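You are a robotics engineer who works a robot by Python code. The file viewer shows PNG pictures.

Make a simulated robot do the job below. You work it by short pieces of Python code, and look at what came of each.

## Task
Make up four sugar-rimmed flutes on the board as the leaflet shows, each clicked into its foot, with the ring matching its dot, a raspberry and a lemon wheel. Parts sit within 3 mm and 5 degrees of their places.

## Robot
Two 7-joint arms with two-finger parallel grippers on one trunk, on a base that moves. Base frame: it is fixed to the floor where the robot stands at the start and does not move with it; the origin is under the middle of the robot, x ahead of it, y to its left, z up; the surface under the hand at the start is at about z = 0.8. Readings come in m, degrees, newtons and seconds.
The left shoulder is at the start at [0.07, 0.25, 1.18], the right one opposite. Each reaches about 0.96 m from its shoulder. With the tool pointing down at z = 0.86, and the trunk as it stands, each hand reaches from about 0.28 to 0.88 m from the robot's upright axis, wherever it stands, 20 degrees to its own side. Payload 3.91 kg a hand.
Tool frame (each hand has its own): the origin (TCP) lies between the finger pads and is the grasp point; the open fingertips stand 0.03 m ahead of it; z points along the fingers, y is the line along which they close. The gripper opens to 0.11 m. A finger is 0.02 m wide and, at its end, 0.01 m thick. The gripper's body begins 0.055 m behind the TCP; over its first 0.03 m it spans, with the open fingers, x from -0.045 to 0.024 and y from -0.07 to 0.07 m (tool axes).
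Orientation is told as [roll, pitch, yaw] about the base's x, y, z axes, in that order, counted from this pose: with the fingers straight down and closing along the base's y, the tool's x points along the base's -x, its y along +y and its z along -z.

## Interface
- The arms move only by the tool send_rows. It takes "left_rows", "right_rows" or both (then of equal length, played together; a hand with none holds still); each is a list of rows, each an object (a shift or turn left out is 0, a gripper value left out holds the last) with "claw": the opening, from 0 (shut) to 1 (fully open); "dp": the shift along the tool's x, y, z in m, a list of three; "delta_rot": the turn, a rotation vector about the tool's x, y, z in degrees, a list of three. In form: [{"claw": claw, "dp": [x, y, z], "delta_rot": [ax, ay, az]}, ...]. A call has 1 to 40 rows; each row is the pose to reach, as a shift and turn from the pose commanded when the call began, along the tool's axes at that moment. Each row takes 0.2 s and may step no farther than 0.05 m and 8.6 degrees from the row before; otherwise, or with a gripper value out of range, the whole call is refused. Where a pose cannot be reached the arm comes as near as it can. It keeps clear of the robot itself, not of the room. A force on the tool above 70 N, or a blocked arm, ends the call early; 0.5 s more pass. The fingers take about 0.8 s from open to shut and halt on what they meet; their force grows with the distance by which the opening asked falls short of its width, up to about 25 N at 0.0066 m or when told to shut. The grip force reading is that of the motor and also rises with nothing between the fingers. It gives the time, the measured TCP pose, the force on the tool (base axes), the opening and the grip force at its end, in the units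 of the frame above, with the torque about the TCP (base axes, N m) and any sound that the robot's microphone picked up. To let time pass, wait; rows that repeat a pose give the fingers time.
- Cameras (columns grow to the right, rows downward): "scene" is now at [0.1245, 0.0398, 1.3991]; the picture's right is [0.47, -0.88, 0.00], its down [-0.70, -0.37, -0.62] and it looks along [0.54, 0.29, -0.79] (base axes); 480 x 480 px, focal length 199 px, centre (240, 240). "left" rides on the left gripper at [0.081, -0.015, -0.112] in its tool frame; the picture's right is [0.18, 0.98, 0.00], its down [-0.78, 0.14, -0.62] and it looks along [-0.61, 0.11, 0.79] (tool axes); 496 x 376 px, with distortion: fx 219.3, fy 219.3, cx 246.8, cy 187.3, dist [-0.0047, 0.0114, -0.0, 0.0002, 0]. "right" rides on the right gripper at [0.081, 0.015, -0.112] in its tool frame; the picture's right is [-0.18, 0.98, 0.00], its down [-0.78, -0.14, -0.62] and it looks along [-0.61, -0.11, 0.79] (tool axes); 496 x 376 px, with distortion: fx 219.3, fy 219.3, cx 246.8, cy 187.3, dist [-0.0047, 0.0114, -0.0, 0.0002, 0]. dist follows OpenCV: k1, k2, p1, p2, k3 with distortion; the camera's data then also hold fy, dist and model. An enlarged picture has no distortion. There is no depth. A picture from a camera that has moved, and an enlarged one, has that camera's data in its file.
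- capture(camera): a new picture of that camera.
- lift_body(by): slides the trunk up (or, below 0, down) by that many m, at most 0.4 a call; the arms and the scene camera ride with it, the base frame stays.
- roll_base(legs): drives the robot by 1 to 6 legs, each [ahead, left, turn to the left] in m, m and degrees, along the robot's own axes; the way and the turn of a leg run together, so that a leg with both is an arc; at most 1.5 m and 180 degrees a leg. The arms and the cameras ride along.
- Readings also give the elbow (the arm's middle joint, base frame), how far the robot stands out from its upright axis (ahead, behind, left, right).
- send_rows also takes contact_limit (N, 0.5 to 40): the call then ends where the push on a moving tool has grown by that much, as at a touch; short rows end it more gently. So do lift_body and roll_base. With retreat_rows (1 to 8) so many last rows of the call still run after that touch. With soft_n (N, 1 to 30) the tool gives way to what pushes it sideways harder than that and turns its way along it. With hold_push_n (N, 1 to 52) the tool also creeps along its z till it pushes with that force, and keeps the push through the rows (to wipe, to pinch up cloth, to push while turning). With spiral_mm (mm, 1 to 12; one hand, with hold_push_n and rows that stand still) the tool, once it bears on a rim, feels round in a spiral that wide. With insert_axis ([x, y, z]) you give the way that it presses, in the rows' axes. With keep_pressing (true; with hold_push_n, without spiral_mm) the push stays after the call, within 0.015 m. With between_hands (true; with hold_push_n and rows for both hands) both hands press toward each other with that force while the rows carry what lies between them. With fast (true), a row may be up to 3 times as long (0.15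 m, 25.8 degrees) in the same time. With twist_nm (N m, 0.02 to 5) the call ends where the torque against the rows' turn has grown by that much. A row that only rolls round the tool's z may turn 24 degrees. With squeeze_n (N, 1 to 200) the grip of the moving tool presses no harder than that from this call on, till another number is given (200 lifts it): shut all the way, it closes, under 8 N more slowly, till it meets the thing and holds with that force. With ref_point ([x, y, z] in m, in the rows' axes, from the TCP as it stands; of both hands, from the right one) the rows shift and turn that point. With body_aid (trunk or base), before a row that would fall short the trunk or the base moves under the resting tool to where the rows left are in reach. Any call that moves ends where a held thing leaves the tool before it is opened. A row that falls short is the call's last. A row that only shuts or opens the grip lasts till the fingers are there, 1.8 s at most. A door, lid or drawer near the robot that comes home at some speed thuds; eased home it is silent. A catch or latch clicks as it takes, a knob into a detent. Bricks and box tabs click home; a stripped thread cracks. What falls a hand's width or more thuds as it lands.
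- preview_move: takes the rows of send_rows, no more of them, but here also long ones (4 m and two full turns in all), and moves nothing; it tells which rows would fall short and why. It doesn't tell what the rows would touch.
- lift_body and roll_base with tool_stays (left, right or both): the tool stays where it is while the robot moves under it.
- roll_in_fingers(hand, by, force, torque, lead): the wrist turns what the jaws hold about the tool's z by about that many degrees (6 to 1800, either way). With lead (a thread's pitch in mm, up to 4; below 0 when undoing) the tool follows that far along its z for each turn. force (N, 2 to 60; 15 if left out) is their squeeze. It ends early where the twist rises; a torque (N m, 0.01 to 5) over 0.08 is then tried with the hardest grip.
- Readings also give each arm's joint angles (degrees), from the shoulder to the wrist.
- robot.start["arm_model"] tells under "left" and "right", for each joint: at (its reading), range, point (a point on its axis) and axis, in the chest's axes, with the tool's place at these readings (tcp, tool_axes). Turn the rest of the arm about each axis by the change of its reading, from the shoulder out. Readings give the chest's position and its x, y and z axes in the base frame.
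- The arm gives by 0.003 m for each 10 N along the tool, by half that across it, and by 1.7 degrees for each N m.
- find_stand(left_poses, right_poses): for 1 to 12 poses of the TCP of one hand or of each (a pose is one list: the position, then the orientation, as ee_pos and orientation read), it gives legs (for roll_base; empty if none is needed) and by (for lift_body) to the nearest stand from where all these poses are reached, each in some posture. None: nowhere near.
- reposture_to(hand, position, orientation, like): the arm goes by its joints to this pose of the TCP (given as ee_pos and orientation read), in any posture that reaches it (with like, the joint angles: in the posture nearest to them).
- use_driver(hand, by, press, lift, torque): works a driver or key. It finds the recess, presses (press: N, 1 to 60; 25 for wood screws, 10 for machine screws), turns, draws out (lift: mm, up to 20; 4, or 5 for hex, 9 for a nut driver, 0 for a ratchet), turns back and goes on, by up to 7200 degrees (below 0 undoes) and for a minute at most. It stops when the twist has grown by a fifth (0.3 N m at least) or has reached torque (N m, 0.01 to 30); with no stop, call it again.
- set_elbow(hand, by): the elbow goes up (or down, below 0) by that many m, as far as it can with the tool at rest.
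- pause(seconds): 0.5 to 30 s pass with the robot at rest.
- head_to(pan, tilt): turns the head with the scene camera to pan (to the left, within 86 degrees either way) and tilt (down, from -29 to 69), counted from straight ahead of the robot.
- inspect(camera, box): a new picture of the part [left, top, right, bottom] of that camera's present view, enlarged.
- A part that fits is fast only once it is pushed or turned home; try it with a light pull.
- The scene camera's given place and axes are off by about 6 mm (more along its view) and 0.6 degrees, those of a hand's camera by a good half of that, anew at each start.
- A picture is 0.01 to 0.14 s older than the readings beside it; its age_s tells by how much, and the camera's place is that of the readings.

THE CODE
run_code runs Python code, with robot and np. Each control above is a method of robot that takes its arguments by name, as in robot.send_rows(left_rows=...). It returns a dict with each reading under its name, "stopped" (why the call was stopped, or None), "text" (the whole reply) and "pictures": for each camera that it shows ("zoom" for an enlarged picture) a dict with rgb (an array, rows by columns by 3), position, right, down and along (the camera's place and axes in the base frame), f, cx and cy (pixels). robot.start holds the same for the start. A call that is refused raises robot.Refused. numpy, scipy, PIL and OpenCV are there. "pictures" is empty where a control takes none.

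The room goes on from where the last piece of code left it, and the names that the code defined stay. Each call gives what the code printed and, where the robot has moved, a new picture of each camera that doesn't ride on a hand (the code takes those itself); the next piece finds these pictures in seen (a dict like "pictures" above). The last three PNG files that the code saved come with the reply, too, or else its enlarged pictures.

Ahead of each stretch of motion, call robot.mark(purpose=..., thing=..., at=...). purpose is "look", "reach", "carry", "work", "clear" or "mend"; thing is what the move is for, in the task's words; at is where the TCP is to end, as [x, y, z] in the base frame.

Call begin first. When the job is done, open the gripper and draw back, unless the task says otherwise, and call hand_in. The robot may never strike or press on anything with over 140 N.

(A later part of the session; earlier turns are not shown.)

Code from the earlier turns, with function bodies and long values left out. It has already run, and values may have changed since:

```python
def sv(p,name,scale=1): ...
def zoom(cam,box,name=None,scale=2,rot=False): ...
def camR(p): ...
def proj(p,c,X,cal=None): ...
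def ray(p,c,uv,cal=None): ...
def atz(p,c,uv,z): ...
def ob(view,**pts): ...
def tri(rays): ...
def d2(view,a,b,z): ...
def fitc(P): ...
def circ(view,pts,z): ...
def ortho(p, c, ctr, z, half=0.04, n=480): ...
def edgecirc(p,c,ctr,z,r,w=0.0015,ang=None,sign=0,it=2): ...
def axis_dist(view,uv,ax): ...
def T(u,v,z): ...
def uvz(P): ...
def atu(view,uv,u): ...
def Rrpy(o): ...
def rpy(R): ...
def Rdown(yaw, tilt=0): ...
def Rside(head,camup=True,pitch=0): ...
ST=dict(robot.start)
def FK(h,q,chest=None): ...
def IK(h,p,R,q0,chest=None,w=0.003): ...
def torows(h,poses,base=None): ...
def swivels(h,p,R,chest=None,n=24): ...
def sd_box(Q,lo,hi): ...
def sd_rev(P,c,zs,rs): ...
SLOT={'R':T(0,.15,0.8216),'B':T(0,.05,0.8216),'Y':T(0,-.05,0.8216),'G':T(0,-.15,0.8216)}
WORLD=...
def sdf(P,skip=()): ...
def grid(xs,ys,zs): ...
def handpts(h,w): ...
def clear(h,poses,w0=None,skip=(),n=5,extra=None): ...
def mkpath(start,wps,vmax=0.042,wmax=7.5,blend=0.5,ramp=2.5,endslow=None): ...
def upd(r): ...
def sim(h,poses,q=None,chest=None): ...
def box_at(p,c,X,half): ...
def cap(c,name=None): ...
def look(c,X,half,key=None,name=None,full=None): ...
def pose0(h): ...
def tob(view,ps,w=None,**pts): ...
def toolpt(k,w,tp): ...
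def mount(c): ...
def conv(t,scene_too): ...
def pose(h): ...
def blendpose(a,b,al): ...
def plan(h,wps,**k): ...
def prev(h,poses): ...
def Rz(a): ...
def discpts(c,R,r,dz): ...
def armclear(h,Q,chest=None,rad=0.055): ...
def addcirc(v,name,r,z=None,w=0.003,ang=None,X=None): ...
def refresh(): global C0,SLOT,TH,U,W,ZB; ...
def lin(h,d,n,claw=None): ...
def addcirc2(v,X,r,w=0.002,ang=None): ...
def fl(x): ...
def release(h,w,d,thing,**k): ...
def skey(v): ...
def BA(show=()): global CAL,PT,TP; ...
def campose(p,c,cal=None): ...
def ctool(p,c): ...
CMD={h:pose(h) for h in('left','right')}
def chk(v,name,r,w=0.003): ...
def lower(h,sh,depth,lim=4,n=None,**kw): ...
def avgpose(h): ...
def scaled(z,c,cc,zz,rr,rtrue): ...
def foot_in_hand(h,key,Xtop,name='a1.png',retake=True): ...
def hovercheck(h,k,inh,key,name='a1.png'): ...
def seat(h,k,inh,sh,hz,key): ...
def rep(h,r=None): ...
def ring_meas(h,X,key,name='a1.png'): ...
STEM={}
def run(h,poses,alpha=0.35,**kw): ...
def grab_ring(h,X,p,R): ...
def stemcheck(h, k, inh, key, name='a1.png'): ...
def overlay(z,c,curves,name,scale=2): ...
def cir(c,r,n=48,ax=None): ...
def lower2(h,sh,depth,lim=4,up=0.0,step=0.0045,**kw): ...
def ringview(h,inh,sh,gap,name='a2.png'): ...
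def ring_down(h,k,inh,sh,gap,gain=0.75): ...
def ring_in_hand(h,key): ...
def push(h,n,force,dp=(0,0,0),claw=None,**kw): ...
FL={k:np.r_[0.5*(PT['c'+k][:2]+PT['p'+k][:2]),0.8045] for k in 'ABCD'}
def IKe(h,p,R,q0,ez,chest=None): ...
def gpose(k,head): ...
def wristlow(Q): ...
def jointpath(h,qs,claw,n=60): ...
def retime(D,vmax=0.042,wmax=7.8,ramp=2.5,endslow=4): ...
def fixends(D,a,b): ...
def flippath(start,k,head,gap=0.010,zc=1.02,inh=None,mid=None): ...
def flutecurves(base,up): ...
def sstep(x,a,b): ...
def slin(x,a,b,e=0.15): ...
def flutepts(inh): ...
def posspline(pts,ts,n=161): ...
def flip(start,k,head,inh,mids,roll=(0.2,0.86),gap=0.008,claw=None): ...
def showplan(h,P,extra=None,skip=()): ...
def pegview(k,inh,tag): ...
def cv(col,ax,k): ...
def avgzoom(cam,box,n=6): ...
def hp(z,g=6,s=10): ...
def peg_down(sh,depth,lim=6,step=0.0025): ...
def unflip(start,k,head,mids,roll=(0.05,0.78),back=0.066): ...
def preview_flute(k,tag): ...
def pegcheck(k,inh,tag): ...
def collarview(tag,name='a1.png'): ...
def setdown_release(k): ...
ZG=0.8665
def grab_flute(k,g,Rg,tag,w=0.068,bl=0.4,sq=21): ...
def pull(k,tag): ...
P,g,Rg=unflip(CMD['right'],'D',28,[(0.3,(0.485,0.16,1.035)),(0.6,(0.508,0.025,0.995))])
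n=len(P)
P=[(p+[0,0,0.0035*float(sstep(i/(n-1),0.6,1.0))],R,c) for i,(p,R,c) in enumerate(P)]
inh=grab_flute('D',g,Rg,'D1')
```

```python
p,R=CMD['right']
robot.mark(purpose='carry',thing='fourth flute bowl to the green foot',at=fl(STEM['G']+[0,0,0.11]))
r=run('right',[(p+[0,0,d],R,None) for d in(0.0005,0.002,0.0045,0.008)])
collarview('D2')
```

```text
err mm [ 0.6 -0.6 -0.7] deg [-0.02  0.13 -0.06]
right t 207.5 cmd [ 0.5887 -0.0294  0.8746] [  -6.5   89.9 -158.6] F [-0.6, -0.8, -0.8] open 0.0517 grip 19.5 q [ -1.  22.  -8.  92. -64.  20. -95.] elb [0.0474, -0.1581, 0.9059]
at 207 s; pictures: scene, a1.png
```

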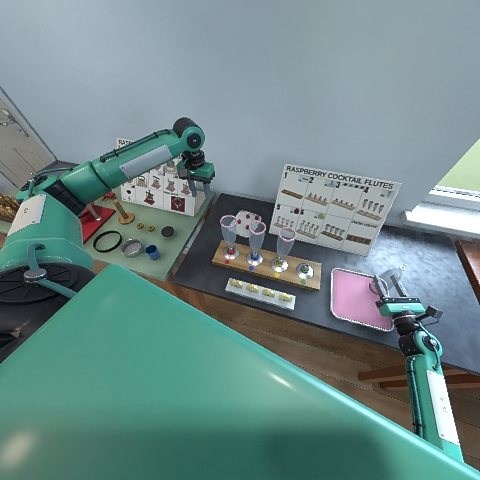

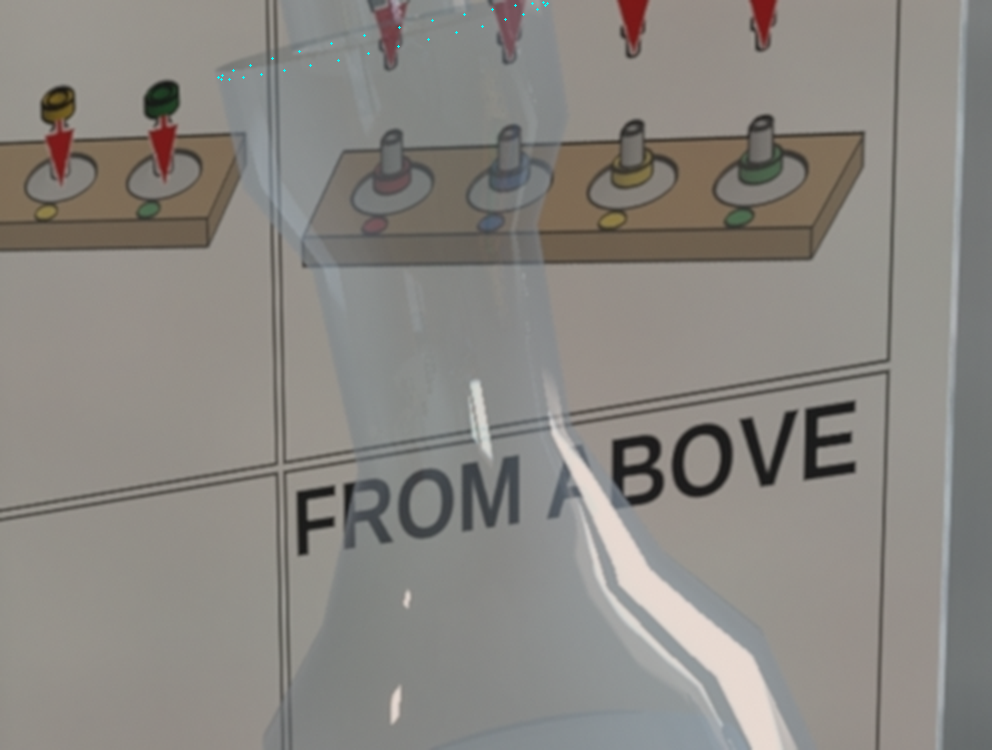

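```python
inh=np.array([0.0889,0,0.0115])
WORLD.pop('fD',None)
for head in (52,58,64):
    P,end,Rp=flip(CMD['right'],'G',head,inh,[(0.25,(0.565,0.015,0.995)),(0.55,(0.525,0.115,1.035)),(0.78,(0.53,0.198,1.035))])
    print('head',head,end)
    Q=showplan('right',P,flutepts(inh),skip=('tray','table'))
```

```text
head 52 [0.5351 0.2236 0.9729]
29 rows [(('held', 'sG'), 8, 28), (('tip', 'FY'), 33, 26), (('held', 'ringG'), 33, 28), (('held', 'FY'), 44, 28), (('held', 'board'), 48, 28), (('fing', 'FY'), 53, 26)]
[[ -0.  24. -10.  94. -65.  18. -91.]
 [ 14.  50. -39. 114. -44.  -8. -72.]
 [ 17.  50. -42. 118. -22.  -7. -53.]
 [ 22.  48. -47. 118.  -0.  -6. -34.]
 [ 26.  42. -51. 116.  20.  -7. -16.]
 [ 23.  33. -47. 113.  37. -12.   2.]] [ 22.  31. -52. 106.  36.  -5.   1.] elbow [ 0.18 -0.21  0.96] 0.0002 (np.float64(0.043), 'tray', 0) every row is in reach
head 58 [0.536  0.2229 0.9729]
30 rows [(('held', 'sG'), 8, 29), (('held', 'ringG'), 33, 29), (('tip', 'FY'), 35, 27), (('held', 'FY'), 44, 29), (('held', 'board'), 48, 29), (('fing', 'FY'), 57, 27)]
[[ -0.  24. -10.  94. -65.  18. -92.]
 [ 14.  50. -38. 113. -46.  -6. -71.]
 [ 18.  51. -43. 116. -25.  -3. -52.]
 [ 26.  51. -52. 116.  -4.  -1. -32.]
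 [ 34.  48. -61. 114.  16.   0. -12.]
 [ 35.  42. -61. 112.  35.  -3.   7.]] [ 33.  37. -65. 104.  37.   3.   9.] elbow [ 0.23 -0.24  1.01] 0.0002 (np.float64(0.043), 'tray', 0) every row is in reach
head 64 [0.5371 0.2223 0.9729]
30 rows [(('held', 'sG'), 8, 29), (('held', 'ringG'), 33, 29), (('tip', 'FY'), 37, 27), (('held', 'FY'), 44, 29), (('held', 'board'), 48, 29), (('cam', 'board'), 61, 29)]
[[ -0.  24. -10.  94. -65.  18. -92.]
 [ 14.  50. -37. 112. -48.  -4. -70.]
 [ 20.  52. -44. 115. -26.   1. -49.]
 [ 30.  53. -56. 114.  -7.   5. -27.]
 [ 42.  50. -69. 111.  12.   7.  -3.]
 [ 47.  45. -74. 110.  30.   6.  18.]] [ 43.  40. -76. 101.  32.  10.  20.] elbow [ 0.26 -0.26  1.05] 0.0002 (np.float64(0.043), 'tray', 0) every row is in reach
at 207 s; pictures: scene
```

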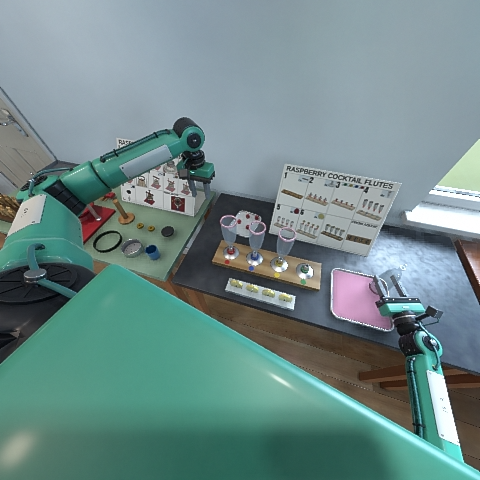

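```python
P,end,Rp=flip(CMD['right'],'G',58,inh,[(0.25,(0.565,0.015,0.995)),(0.55,(0.525,0.115,1.035)),(0.78,(0.53,0.198,1.035))])
robot.mark(purpose='carry',thing='fourth flute bowl to the green foot',at=fl(end))
r=run('right',P)
KK='G'; off=pegcheck('G',inh,'G0')
```

```text
err mm [ 0.  -0.3  1.9] deg [0.16 0.15 0.11]
right t 214.0 cmd [0.5361 0.2227 0.9735] [134.1 -89.9 -76. ] F [0.3, -0.2, -0.9] open 0.0517 grip 19.5 q [ 32.  37. -64. 105.  27.   3.  18.] elb [0.22, -0.242, 1.008]
tip-stem mm [-0.3 -0.   9.9] axis [-0.0022  0.0038 -1.    ] camera [-0.1  0.4 -0.1]
rim fit - collar mm [-2.4  0. ] (np.float64(0.027628067189070512), np.float64(0.0004515442916645037), 56)
at 214 s; pictures: scene, a1.png, a2.png
```

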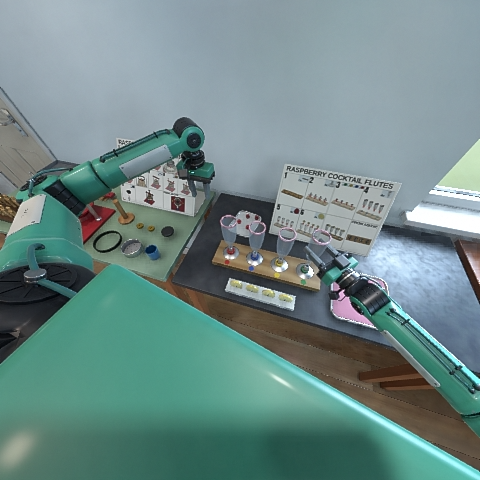

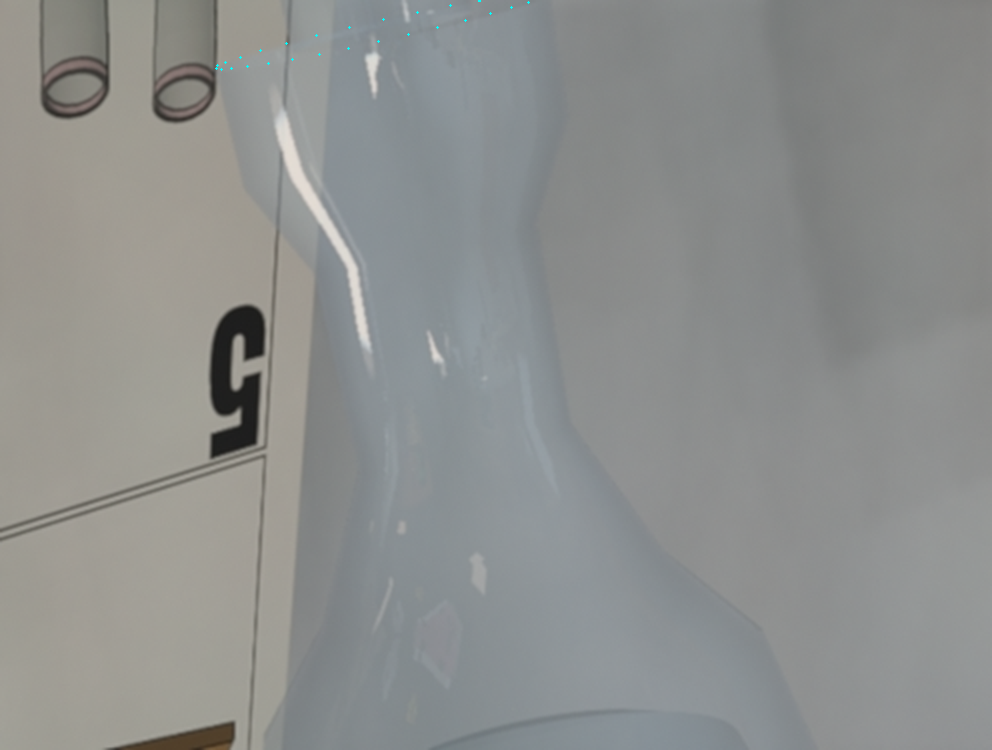

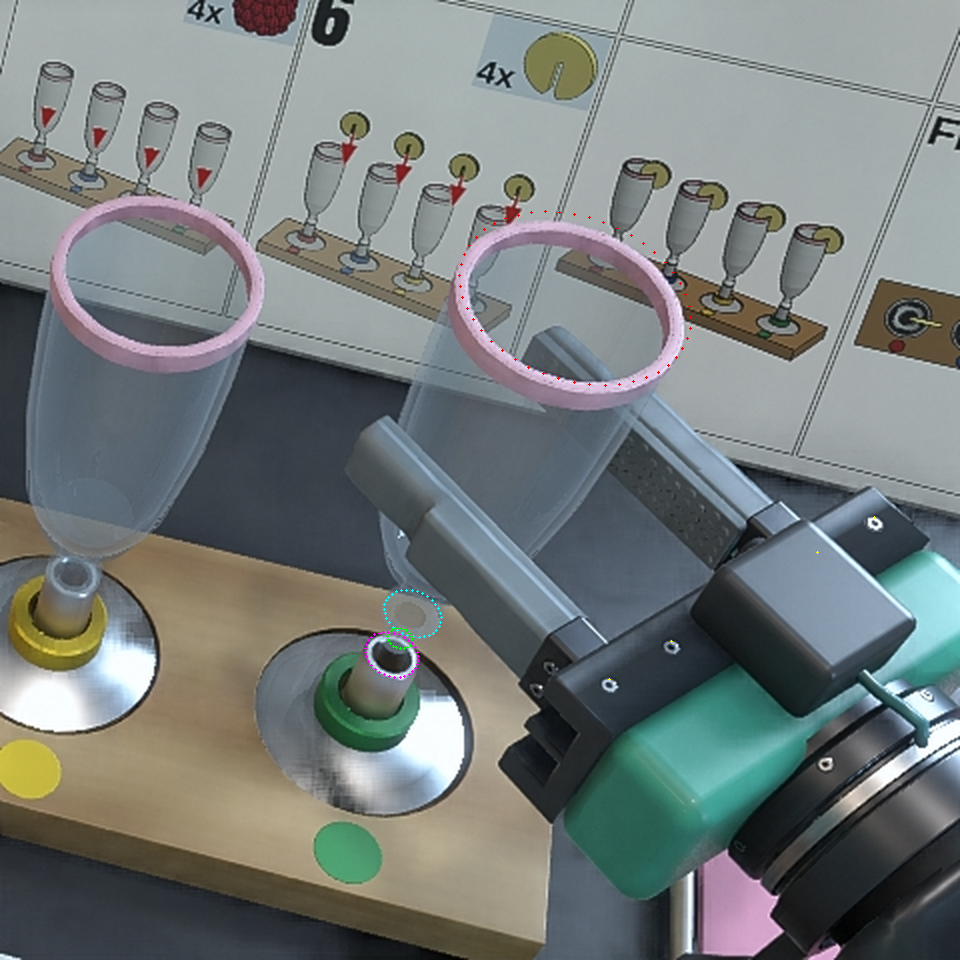

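```python
robot.mark(purpose='work',thing='fourth flute bowl, click into the green foot',at=fl(CMD['right'][0]-[0,0,0.0245]))
r=peg_down(-0.7*off[:2],0.0245)
print([l for l in r['text'].split('\n') if 'heard' in l or 'sound' in l])
collarview('G1','a1.png');z=look('s',STEM['G'],20,'sG1','a2.png')
```

```text
err mm [-0.5 -0.3  2.8] deg [ 0.1  -0.15  0.09]
right t 216.3 cmd [0.5361 0.2226 0.95  ] [157.2 -89.8 -99.2] F [-1.4, -1.0, 3.6] open 0.0517 grip 19.4 q [ 32.  36. -65. 102.  27.   6.  17.] elb [0.2184, -0.2431, 0.9992]
   heard : snap
collar over stem mm [-0.2 -0.2  1.4]
['heard: snap']
at 216 s; pictures: scene, a1.png, a2.png
```

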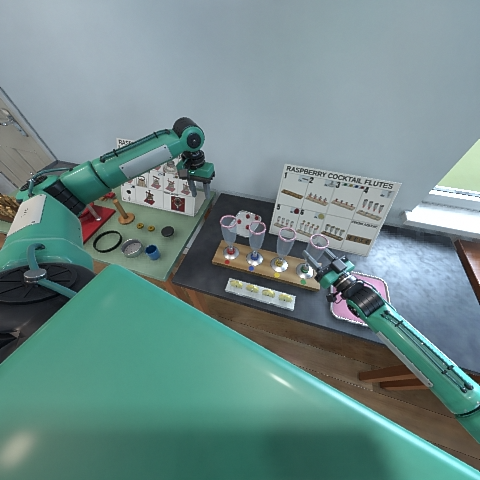

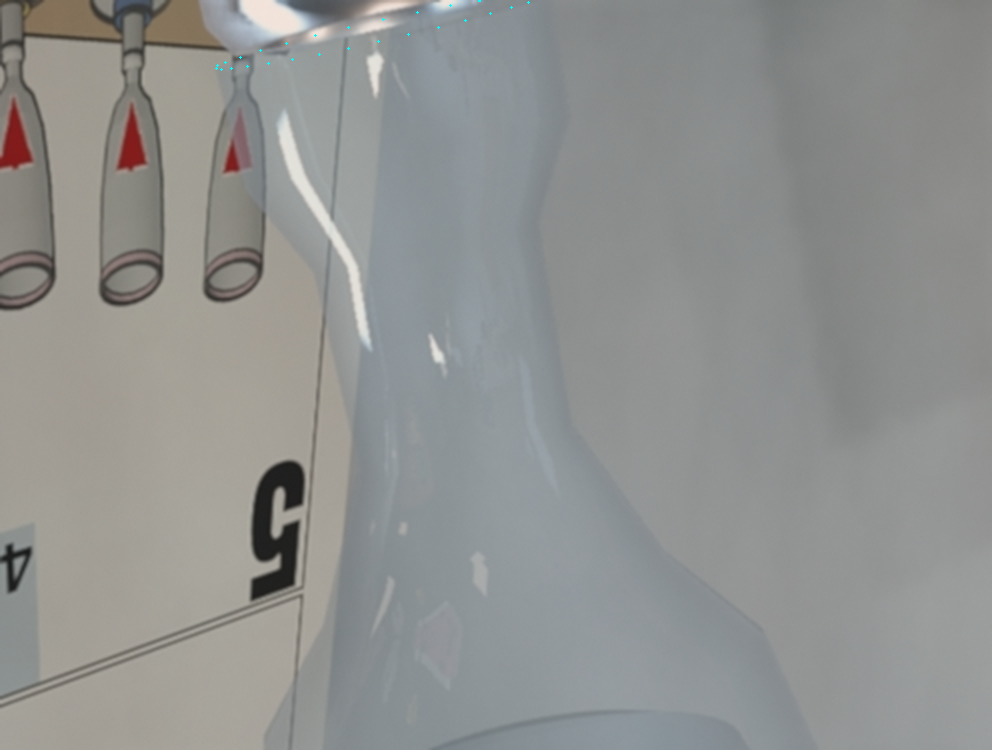

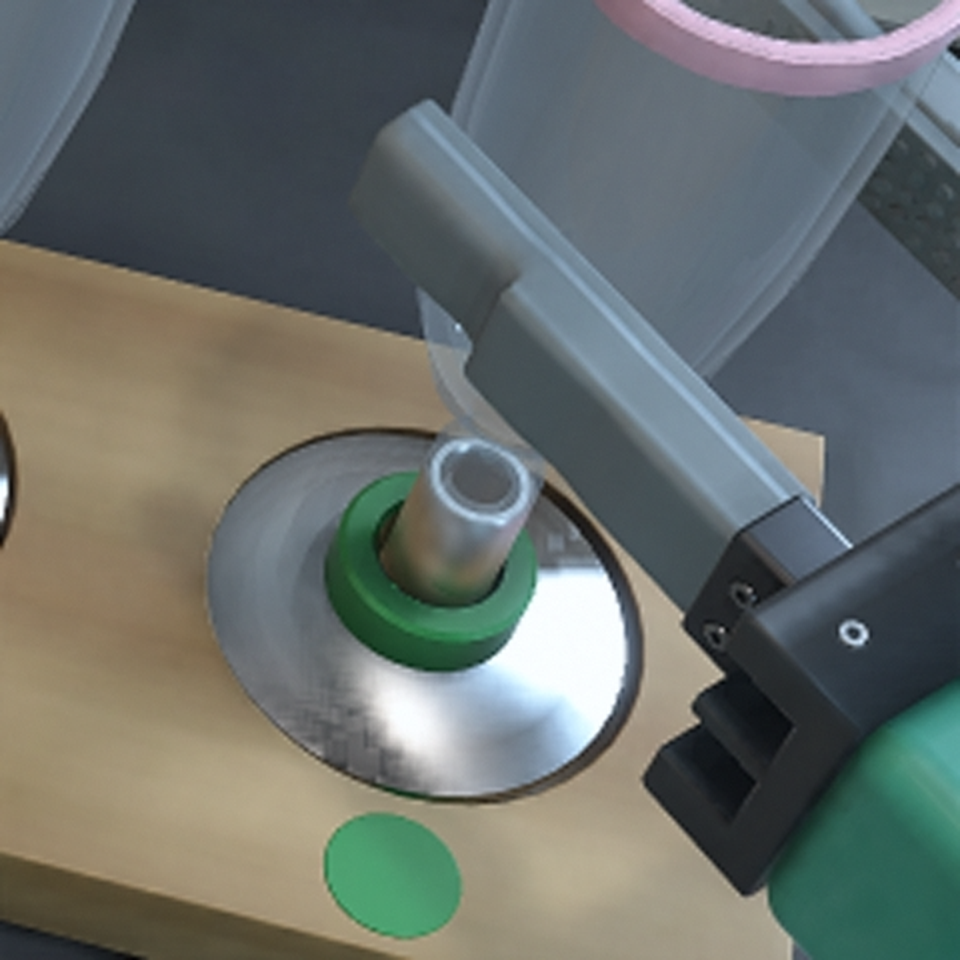

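```python
pull('G','G2')
```

```text
err mm [-0.1 -0.6 -1.8] deg [0.06 0.23 0.04]
right t 217.3 cmd [0.5361 0.2226 0.9541] [148.4 -89.8 -90.4] F [-0.7, 0.3, -0.3] open 0.0517 grip 19.8 q [ 32.  37. -65. 102.  27.   5.  17.] elb [0.2167, -0.2386, 0.9994]
rose mm 0.6
at 217 s; pictures: scene, a2.png, a3.png
```

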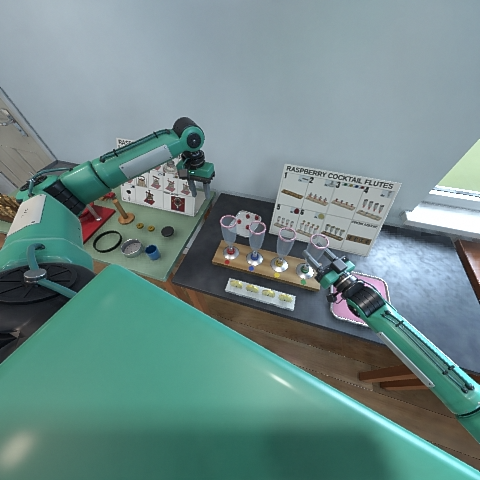

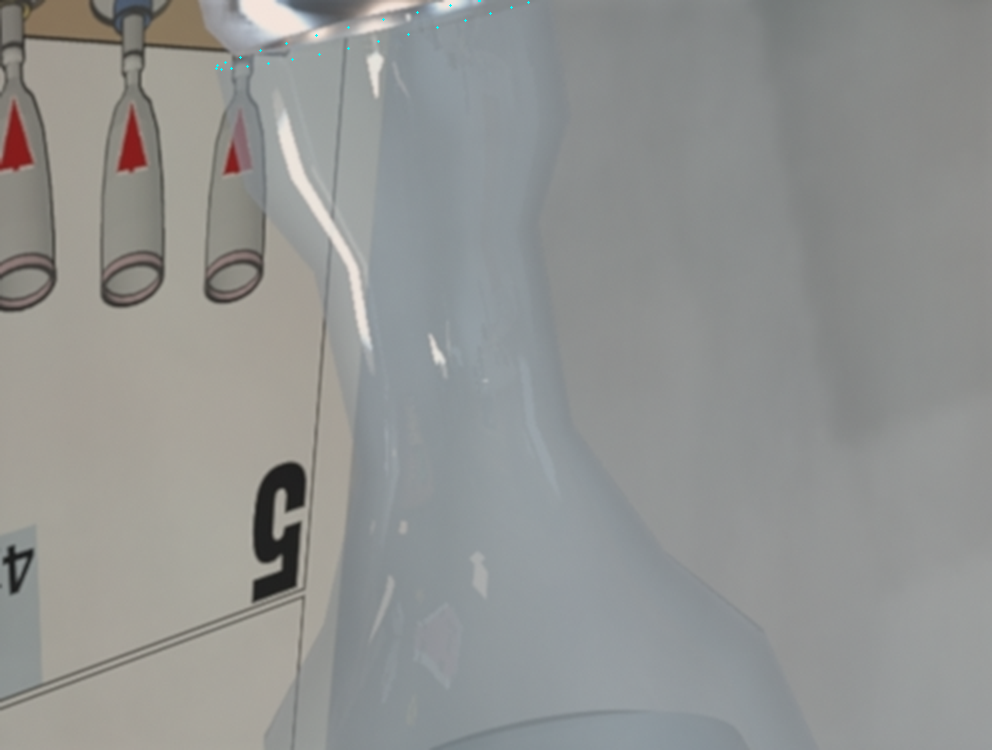

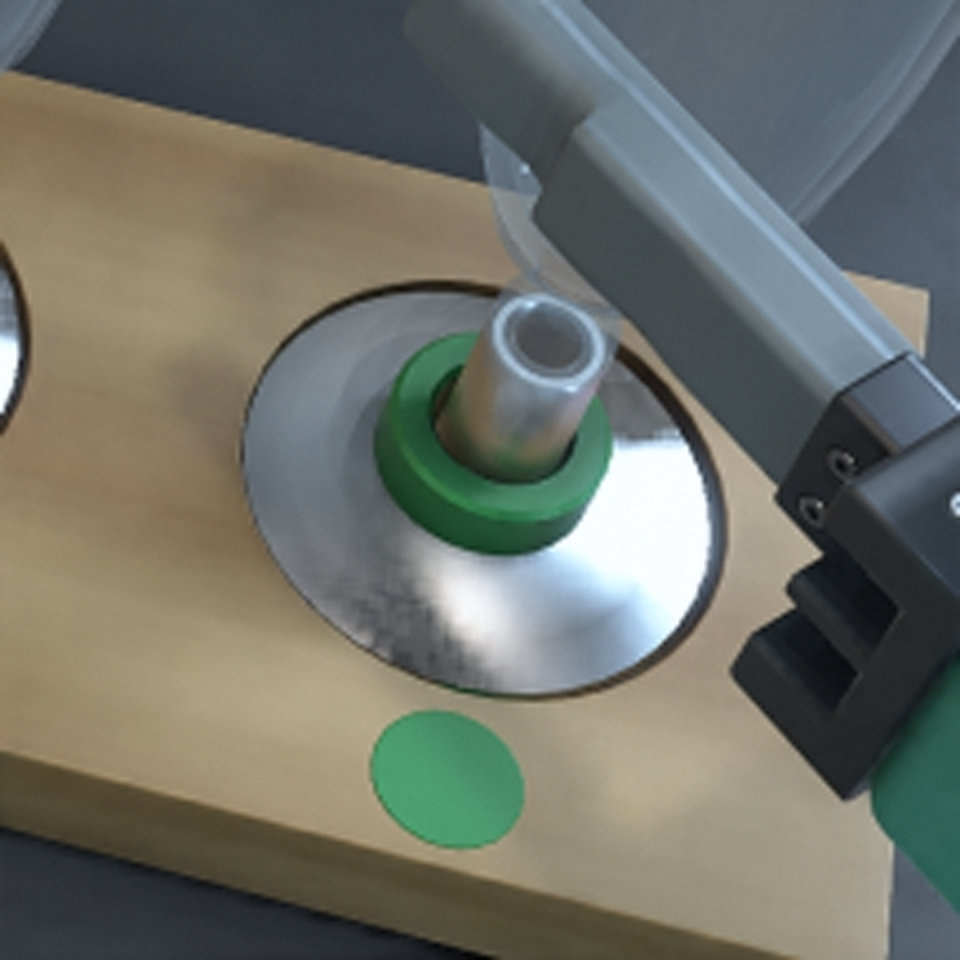

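```python
z0=avgpose('right')[0][2]
r=run('right',lin('right',[0,0,0.0022],2),alpha=0.1);print('rose mm',round((avgpose('right')[0][2]-z0)*1000,1))
collarview('G3','a2.png');z=look('s',SLOT['G'],18,'sG3','a3.png')
```

```text
err mm [ 0.5 -1.3 -0.4] deg [ 0.04  0.15 -0.05]
right t 217.9 cmd [0.5361 0.2225 0.9563] [142.9 -89.8 -84.9] F [-0.9, -0.4, -1.4] open 0.0517 grip 19.3 q [ 32.  37. -65. 102.  27.   5.  17.] elb [0.2177, -0.2406, 1.0017]
rose mm 3.5
at 218 s; pictures: scene, a2.png, a3.png
```

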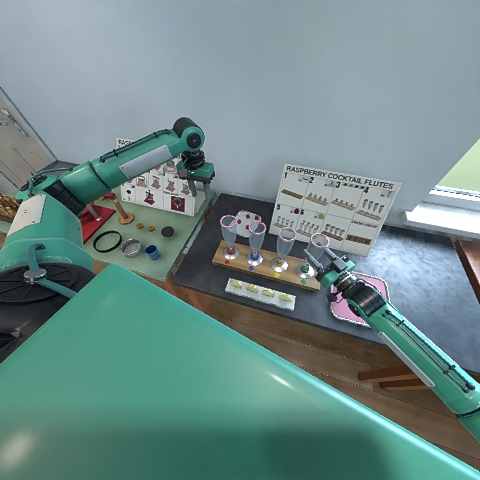

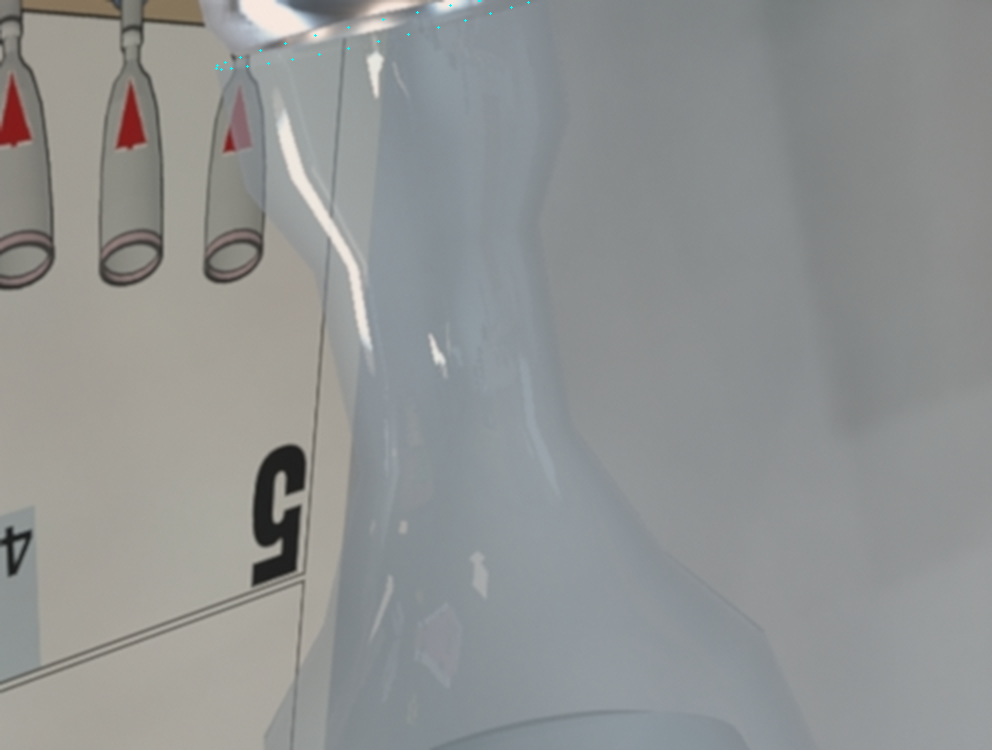

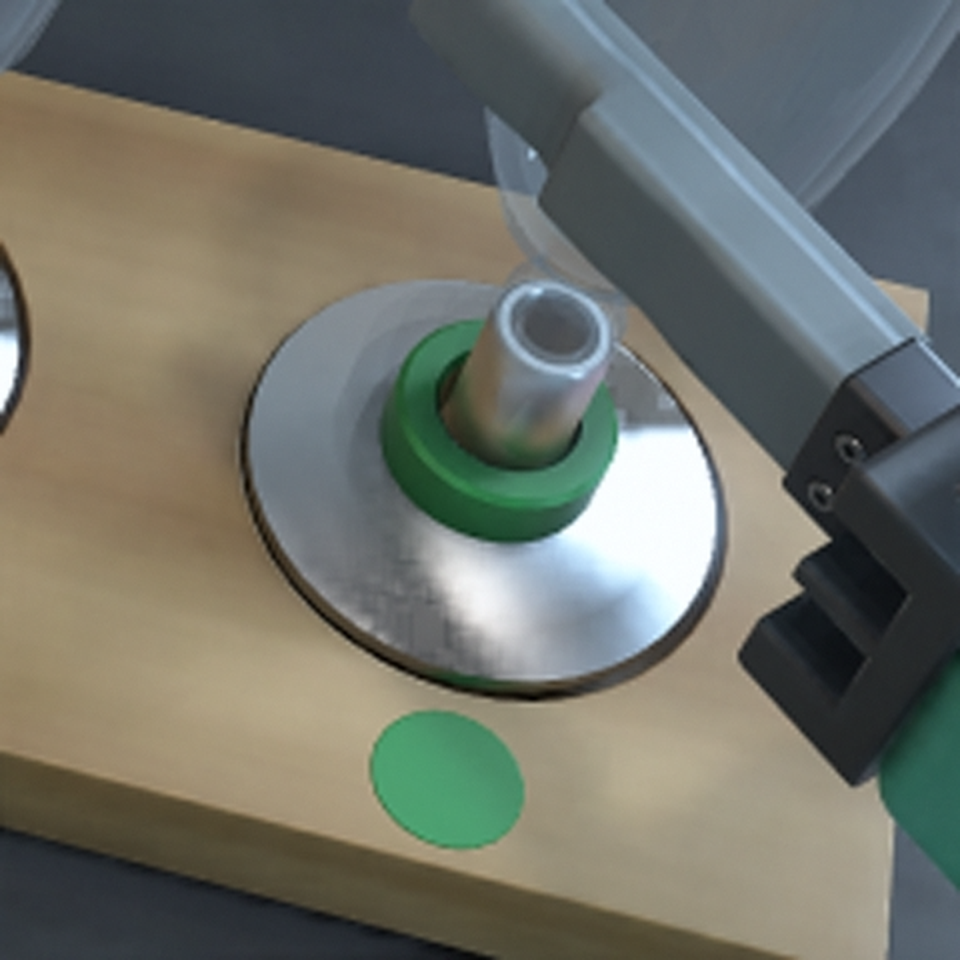

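```python
print(WORLD)
print(cap('s')['position'])
```

```text
{'w0': ('box', ((-0.137, 0.060000000000000005, 0.8), (-0.129, 0.10800000000000001, 0.852))), 'w1': ('box', ((-0.137, 6.938893903907228e-18, 0.8), (-0.129, 0.04800000000000001, 0.852))), 'w2': ('box', ((-0.137, -0.05999999999999999, 0.8), (-0.129, -0.01199999999999999, 0.852))), 'w3': ('box', ((-0.137, -0.12, 0.8), (-0.129, -0.07199999999999998, 0.852))), 'table': ('box', ((-0.175, -0.9, 0.77), (0.374, 1.2, 0.7995))), 'board': ('box', ((-0.062, -0.21, 0.79), (0.052, 0.21, 0.8216))), 'rack': ('box', ((-0.158, -0.131, 0.79), (-0.108, 0.119, 0.813))), 'tray': ('box', ((-0.143, -0.452, 0.79), (0.056, -0.254, 0.813))), 'wall': ('box', ((0.385, -2, 0), (0.6, 2, 3))), 'leaf': ('leaf', (-0.397, 0.024)), 'leaf2': ('leaf', (0.395, 0.9)), 'sG': ('foot', array([0.5422, 0.2327, 0.8176])), 'sR': ('foot', array([0.4871, 0.5263, 0.8176])), 'dish': ('box', ((0.115, 0.07, 0.79), (0.26, 0.215, 0.826))), 'sB': ('foot', array([0.504 , 0.4293, 0.8176])), 'sY': ('foot', array([0.5238, 0.3305, 0.8176])), 'ringR': ('box', (array([-0.0141,  0.1345,  0.8216]), array([0.0159, 0.1645, 0.8366]))), 'ringB': ('box', (array([-0.0157,  0.036 ,  0.8216]), array([0.0143, 0.066 , 0.8366]))), 'ringY': ('box', (array([-0.0148, -0.0647,  0.8216]), array([ 0.0152, -0.0347,  0.8366]))), 'ringG': ('box', (array([-0.0151, -0.1642,  0.8216]), array([ 0.0149, -0.1342,  0.8366]))), 'FR': ('up', array([0.4866, 0.5255])), 'FB': ('up', array([0.5051, 0.4285])), 'FY': ('up', array([0.5245, 0.3308]))}
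[0.0955 0.275  1.498 ]
at 218 s; pictures: none, as the robot has not moved
```

```python
p,R=CMD['right'];p=p-[0,0,0.003]
WORLD['FG']=('up',(p+R@inh)[:2])
for back,up,hd in ((0.17,0.07,58),(0.2,0.07,55),(0.2,0.08,48)):
    d=np.array([0,0,up])-back*R[:,2]
    P=[(p,R,0.074)]+mkpath((p,R,0.074),[(p+[0,0,0.02]-0.012*R[:,2],R,None),(p+[0,0,0.045]-0.07*R[:,2],R,None),(p+d,Rside(hd,False),None)],vmax=0.035,endslow=1.5)
    print(back,up,hd,p+d,uvz(p+d));showplan('right',P)
```

```text
0.17 0.07 58 [0.4462 0.0782 1.0229] [-0.1233 -0.283   1.0229]
8 rows [(('tip', 'FG'), 10, 2), (('fing', 'FG'), 11, 0), (('cam', 'tray'), 26, 0), (('tip', 'FY'), 33, 0), (('cam', 'table'), 38, 0), (('body', 'FG'), 39, 0)]
[[ 32.  36. -65. 102.  27.   5.  17.]
 [ 26.  56. -59. 119.  30.   7.  20.]] [ 22.  64. -57. 123.  31.  12.  20.] elbow [ 0.12 -0.37  1.1 ] 0.0 (np.float64(0.095), 'tray', 0) every row is in reach
0.2 0.07 55 [0.4303 0.0527 1.0228] [-0.1437 -0.305   1.0228]
9 rows [(('tip', 'FG'), 10, 2), (('fing', 'FG'), 11, 0), (('cam', 'tray'), 26, 0), (('tip', 'FY'), 33, 0), (('cam', 'table'), 38, 0), (('body', 'FG'), 39, 0)]
[[ 32.  36. -65. 102.  27.   5.  17.]
 [ 24.  54. -57. 119.  29.   6.  19.]] [ 12.  66. -47. 125.  33.  12.  17.] elbow [ 0.08 -0.37  1.11] 0.0 (np.float64(0.095), 'tray', 0) every row is in reach
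0.2 0.08 48 [0.4303 0.0527 1.0328] [-0.1437 -0.305   1.0328]
9 rows [(('tip', 'FG'), 10, 2), (('fing', 'FG'), 11, 0), (('cam', 'tray'), 26, 0), (('tip', 'FY'), 33, 0), (('cam', 'table'), 38, 0), (('body', 'FG'), 39, 0)]
[[ 32.  36. -65. 102.  27.   5.  17.]
 [ 19.  52. -51. 120.  29.   2.  18.]] [ -3.  59. -30. 129.  29.   2.  16.] elbow [ 0.04 -0.35  1.06] 0.0 (np.float64(0.095), 'tray', 0) every row is in reach
at 218 s; pictures: scene
```

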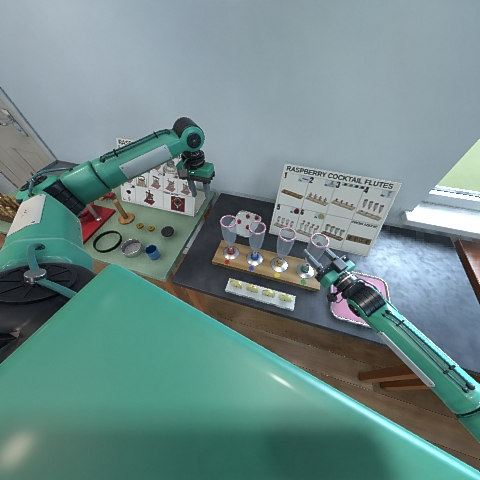

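```python
robot.mark(purpose='carry',thing='flute back into its recess',at=fl(CMD['right'][0]-[0,0,0.003]))
r=run('right',lin('right',[0,0,-0.0085],5),contact_limit=3)
pa,Ra=avgpose('right');e=pa+Ra@inh-STEM['G'];print('collar over stem mm',(e*1000).round(1))
assert e[2]<0.0035
p,R=CMD['right'];WORLD['FG']=('up',(p+R@inh)[:2])
d=np.array([0,0,0.085])-0.2*R[:,2]
P=[(p,R,0.074)]+mkpath((p,R,0.074),[(p+[0,0,0.02]-0.012*R[:,2],R,None),(p+[0,0,0.045]-0.07*R[:,2],R,None),(p+d,Rside(55,False),None)],vmax=0.033,endslow=1.5)
print(clear('right',P,n=4))
robot.mark(purpose='clear',thing='flute',at=fl(p+d))
r=run('right',P)
z=look('s',T(0,0,0.92),85,'sF4','a1.png')
cap('r','a2.png');cap('l','a3.png')
```

```text
err mm [ 1.8 -0.6  0. ] deg [0.06 0.08 0.  ]
right t 219.4 cmd [0.5367 0.2222 0.9528] [135.1 -89.8 -77. ] F [0.4, -0.3, 0.4] open 0.0517 grip 19.2 q [ 32.  37. -65. 102.  27.   6.  17.] elb [0.2174, -0.2359, 1.0013]
STOPPED stopped in row 5 (right hand): the force on the tool changed by as much as was asked; the commanded pose now lies on the row's line, as far along as the tool got
collar over stem mm [ 1.6 -0.8  2.4]
[(('tip', 'FG'), 9, 2), (('fing', 'FG'), 11, 0), (('cam', 'tray'), 25, 0), (('tip', 'FY'), 33, 0)]
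err mm [ 0.6 -0.4 -0.4] deg [ 0.03 -0.11  0.09]
right t 222.2 cmd [0.4311 0.0523 1.0372] [-138.3  -90.  -166.6] F [0.6, 0.3, 0.3] open 0.0737 grip 0.0 q [ 11.  68. -46. 127.  33.  11.  18.] elb [0.0821, -0.3782, 1.1185]
at 222 s; pictures: scene, a1.png, a2.png, a3.png
```

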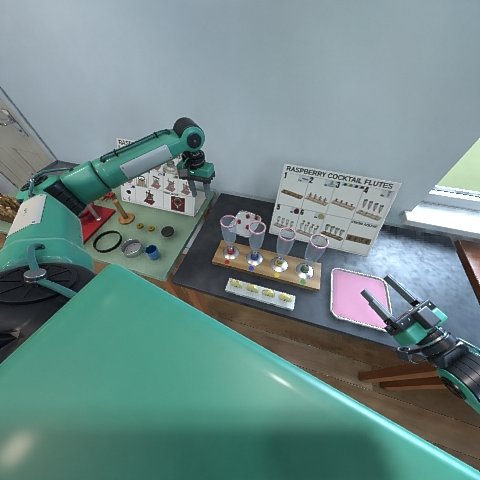

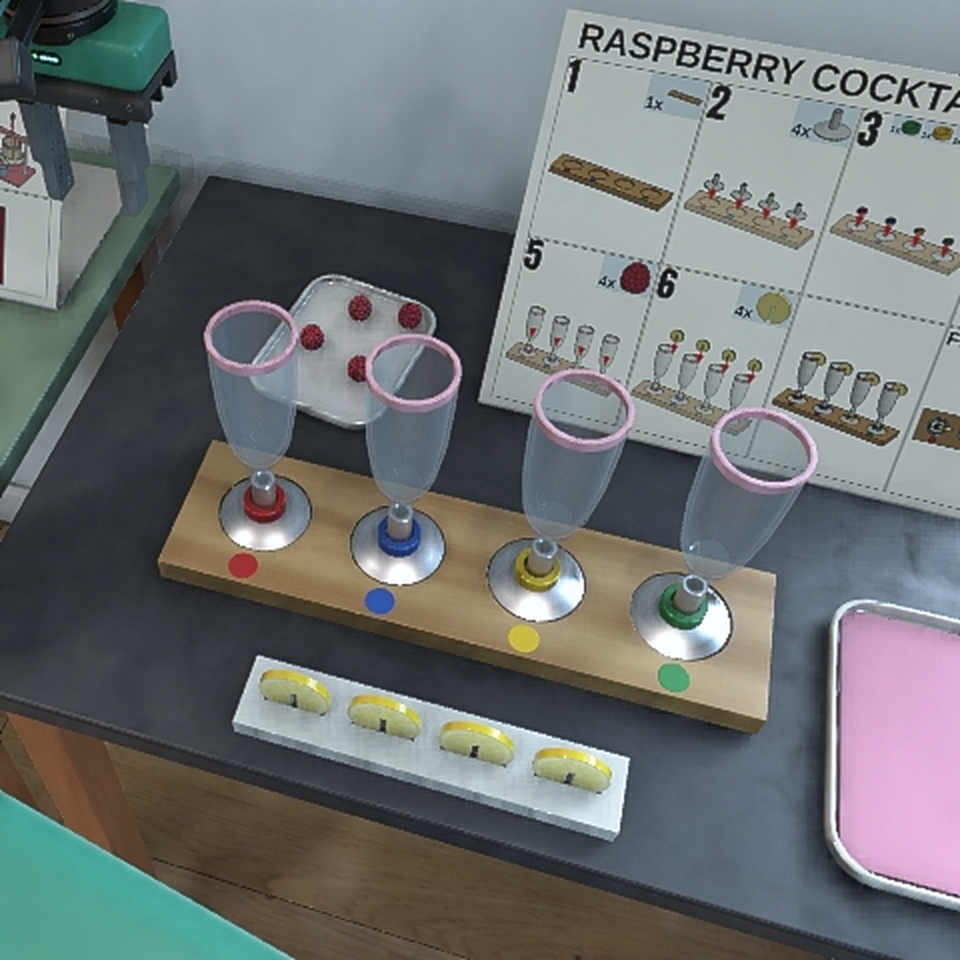

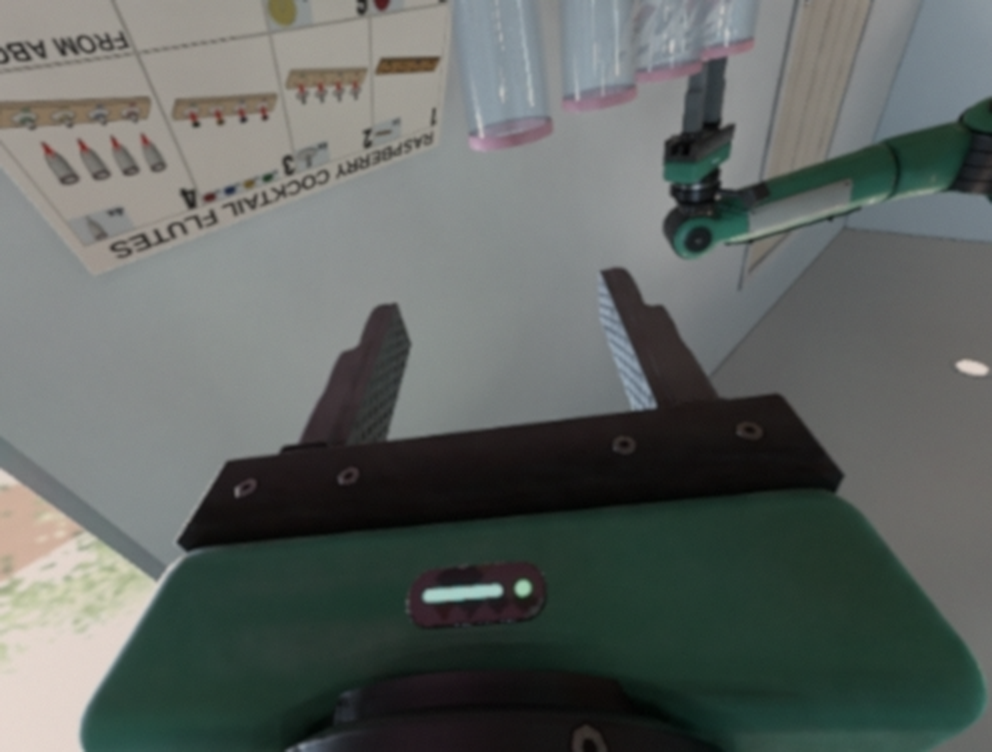

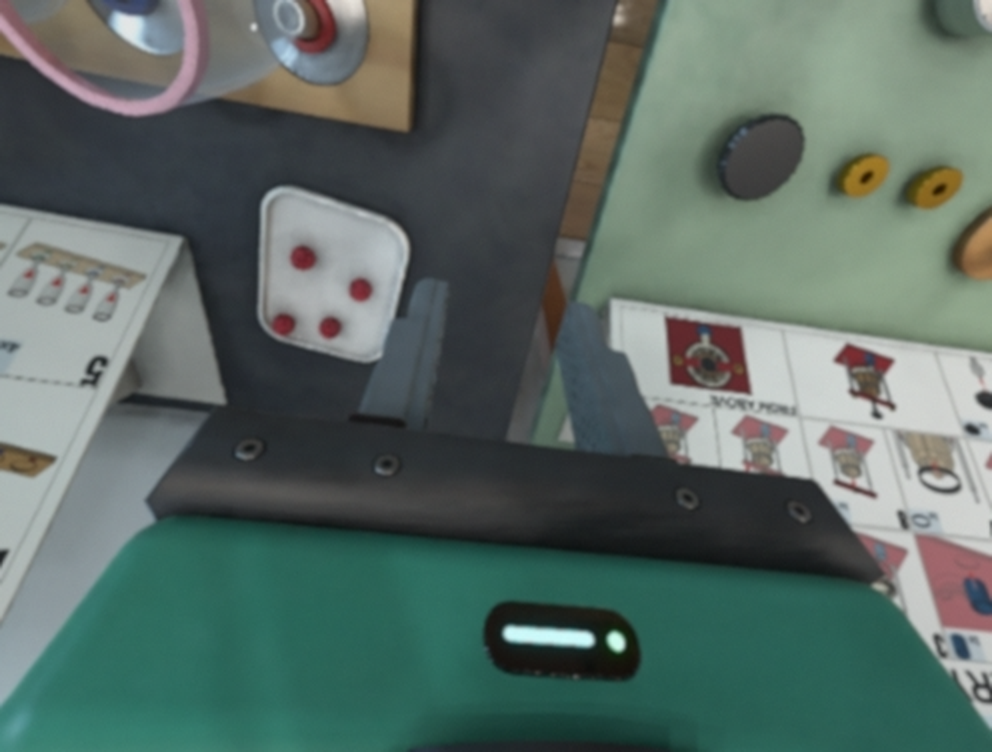

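```python
zs=look('s',T(0.185,0.14,0.81),26,'sDish','a1.png')
zl=look('l',T(0.185,0.14,0.81),48,'lDish','a2.png')
zw=look('s',T(-0.133,-0.066,0.825),24,'sW23','a3.png')
print({k:uvz(PT[k]) for k in('be1','be2','be3','be4')})
```

```text
{'be1': array([0.186 , 0.1701, 0.8124]), 'be2': array([0.1637, 0.1228, 0.8121]), 'be3': array([0.2306, 0.1408, 0.8123]), 'be4': array([0.2341, 0.0978, 0.8119])}
at 222 s; pictures: a1.png, a2.png, a3.png
```

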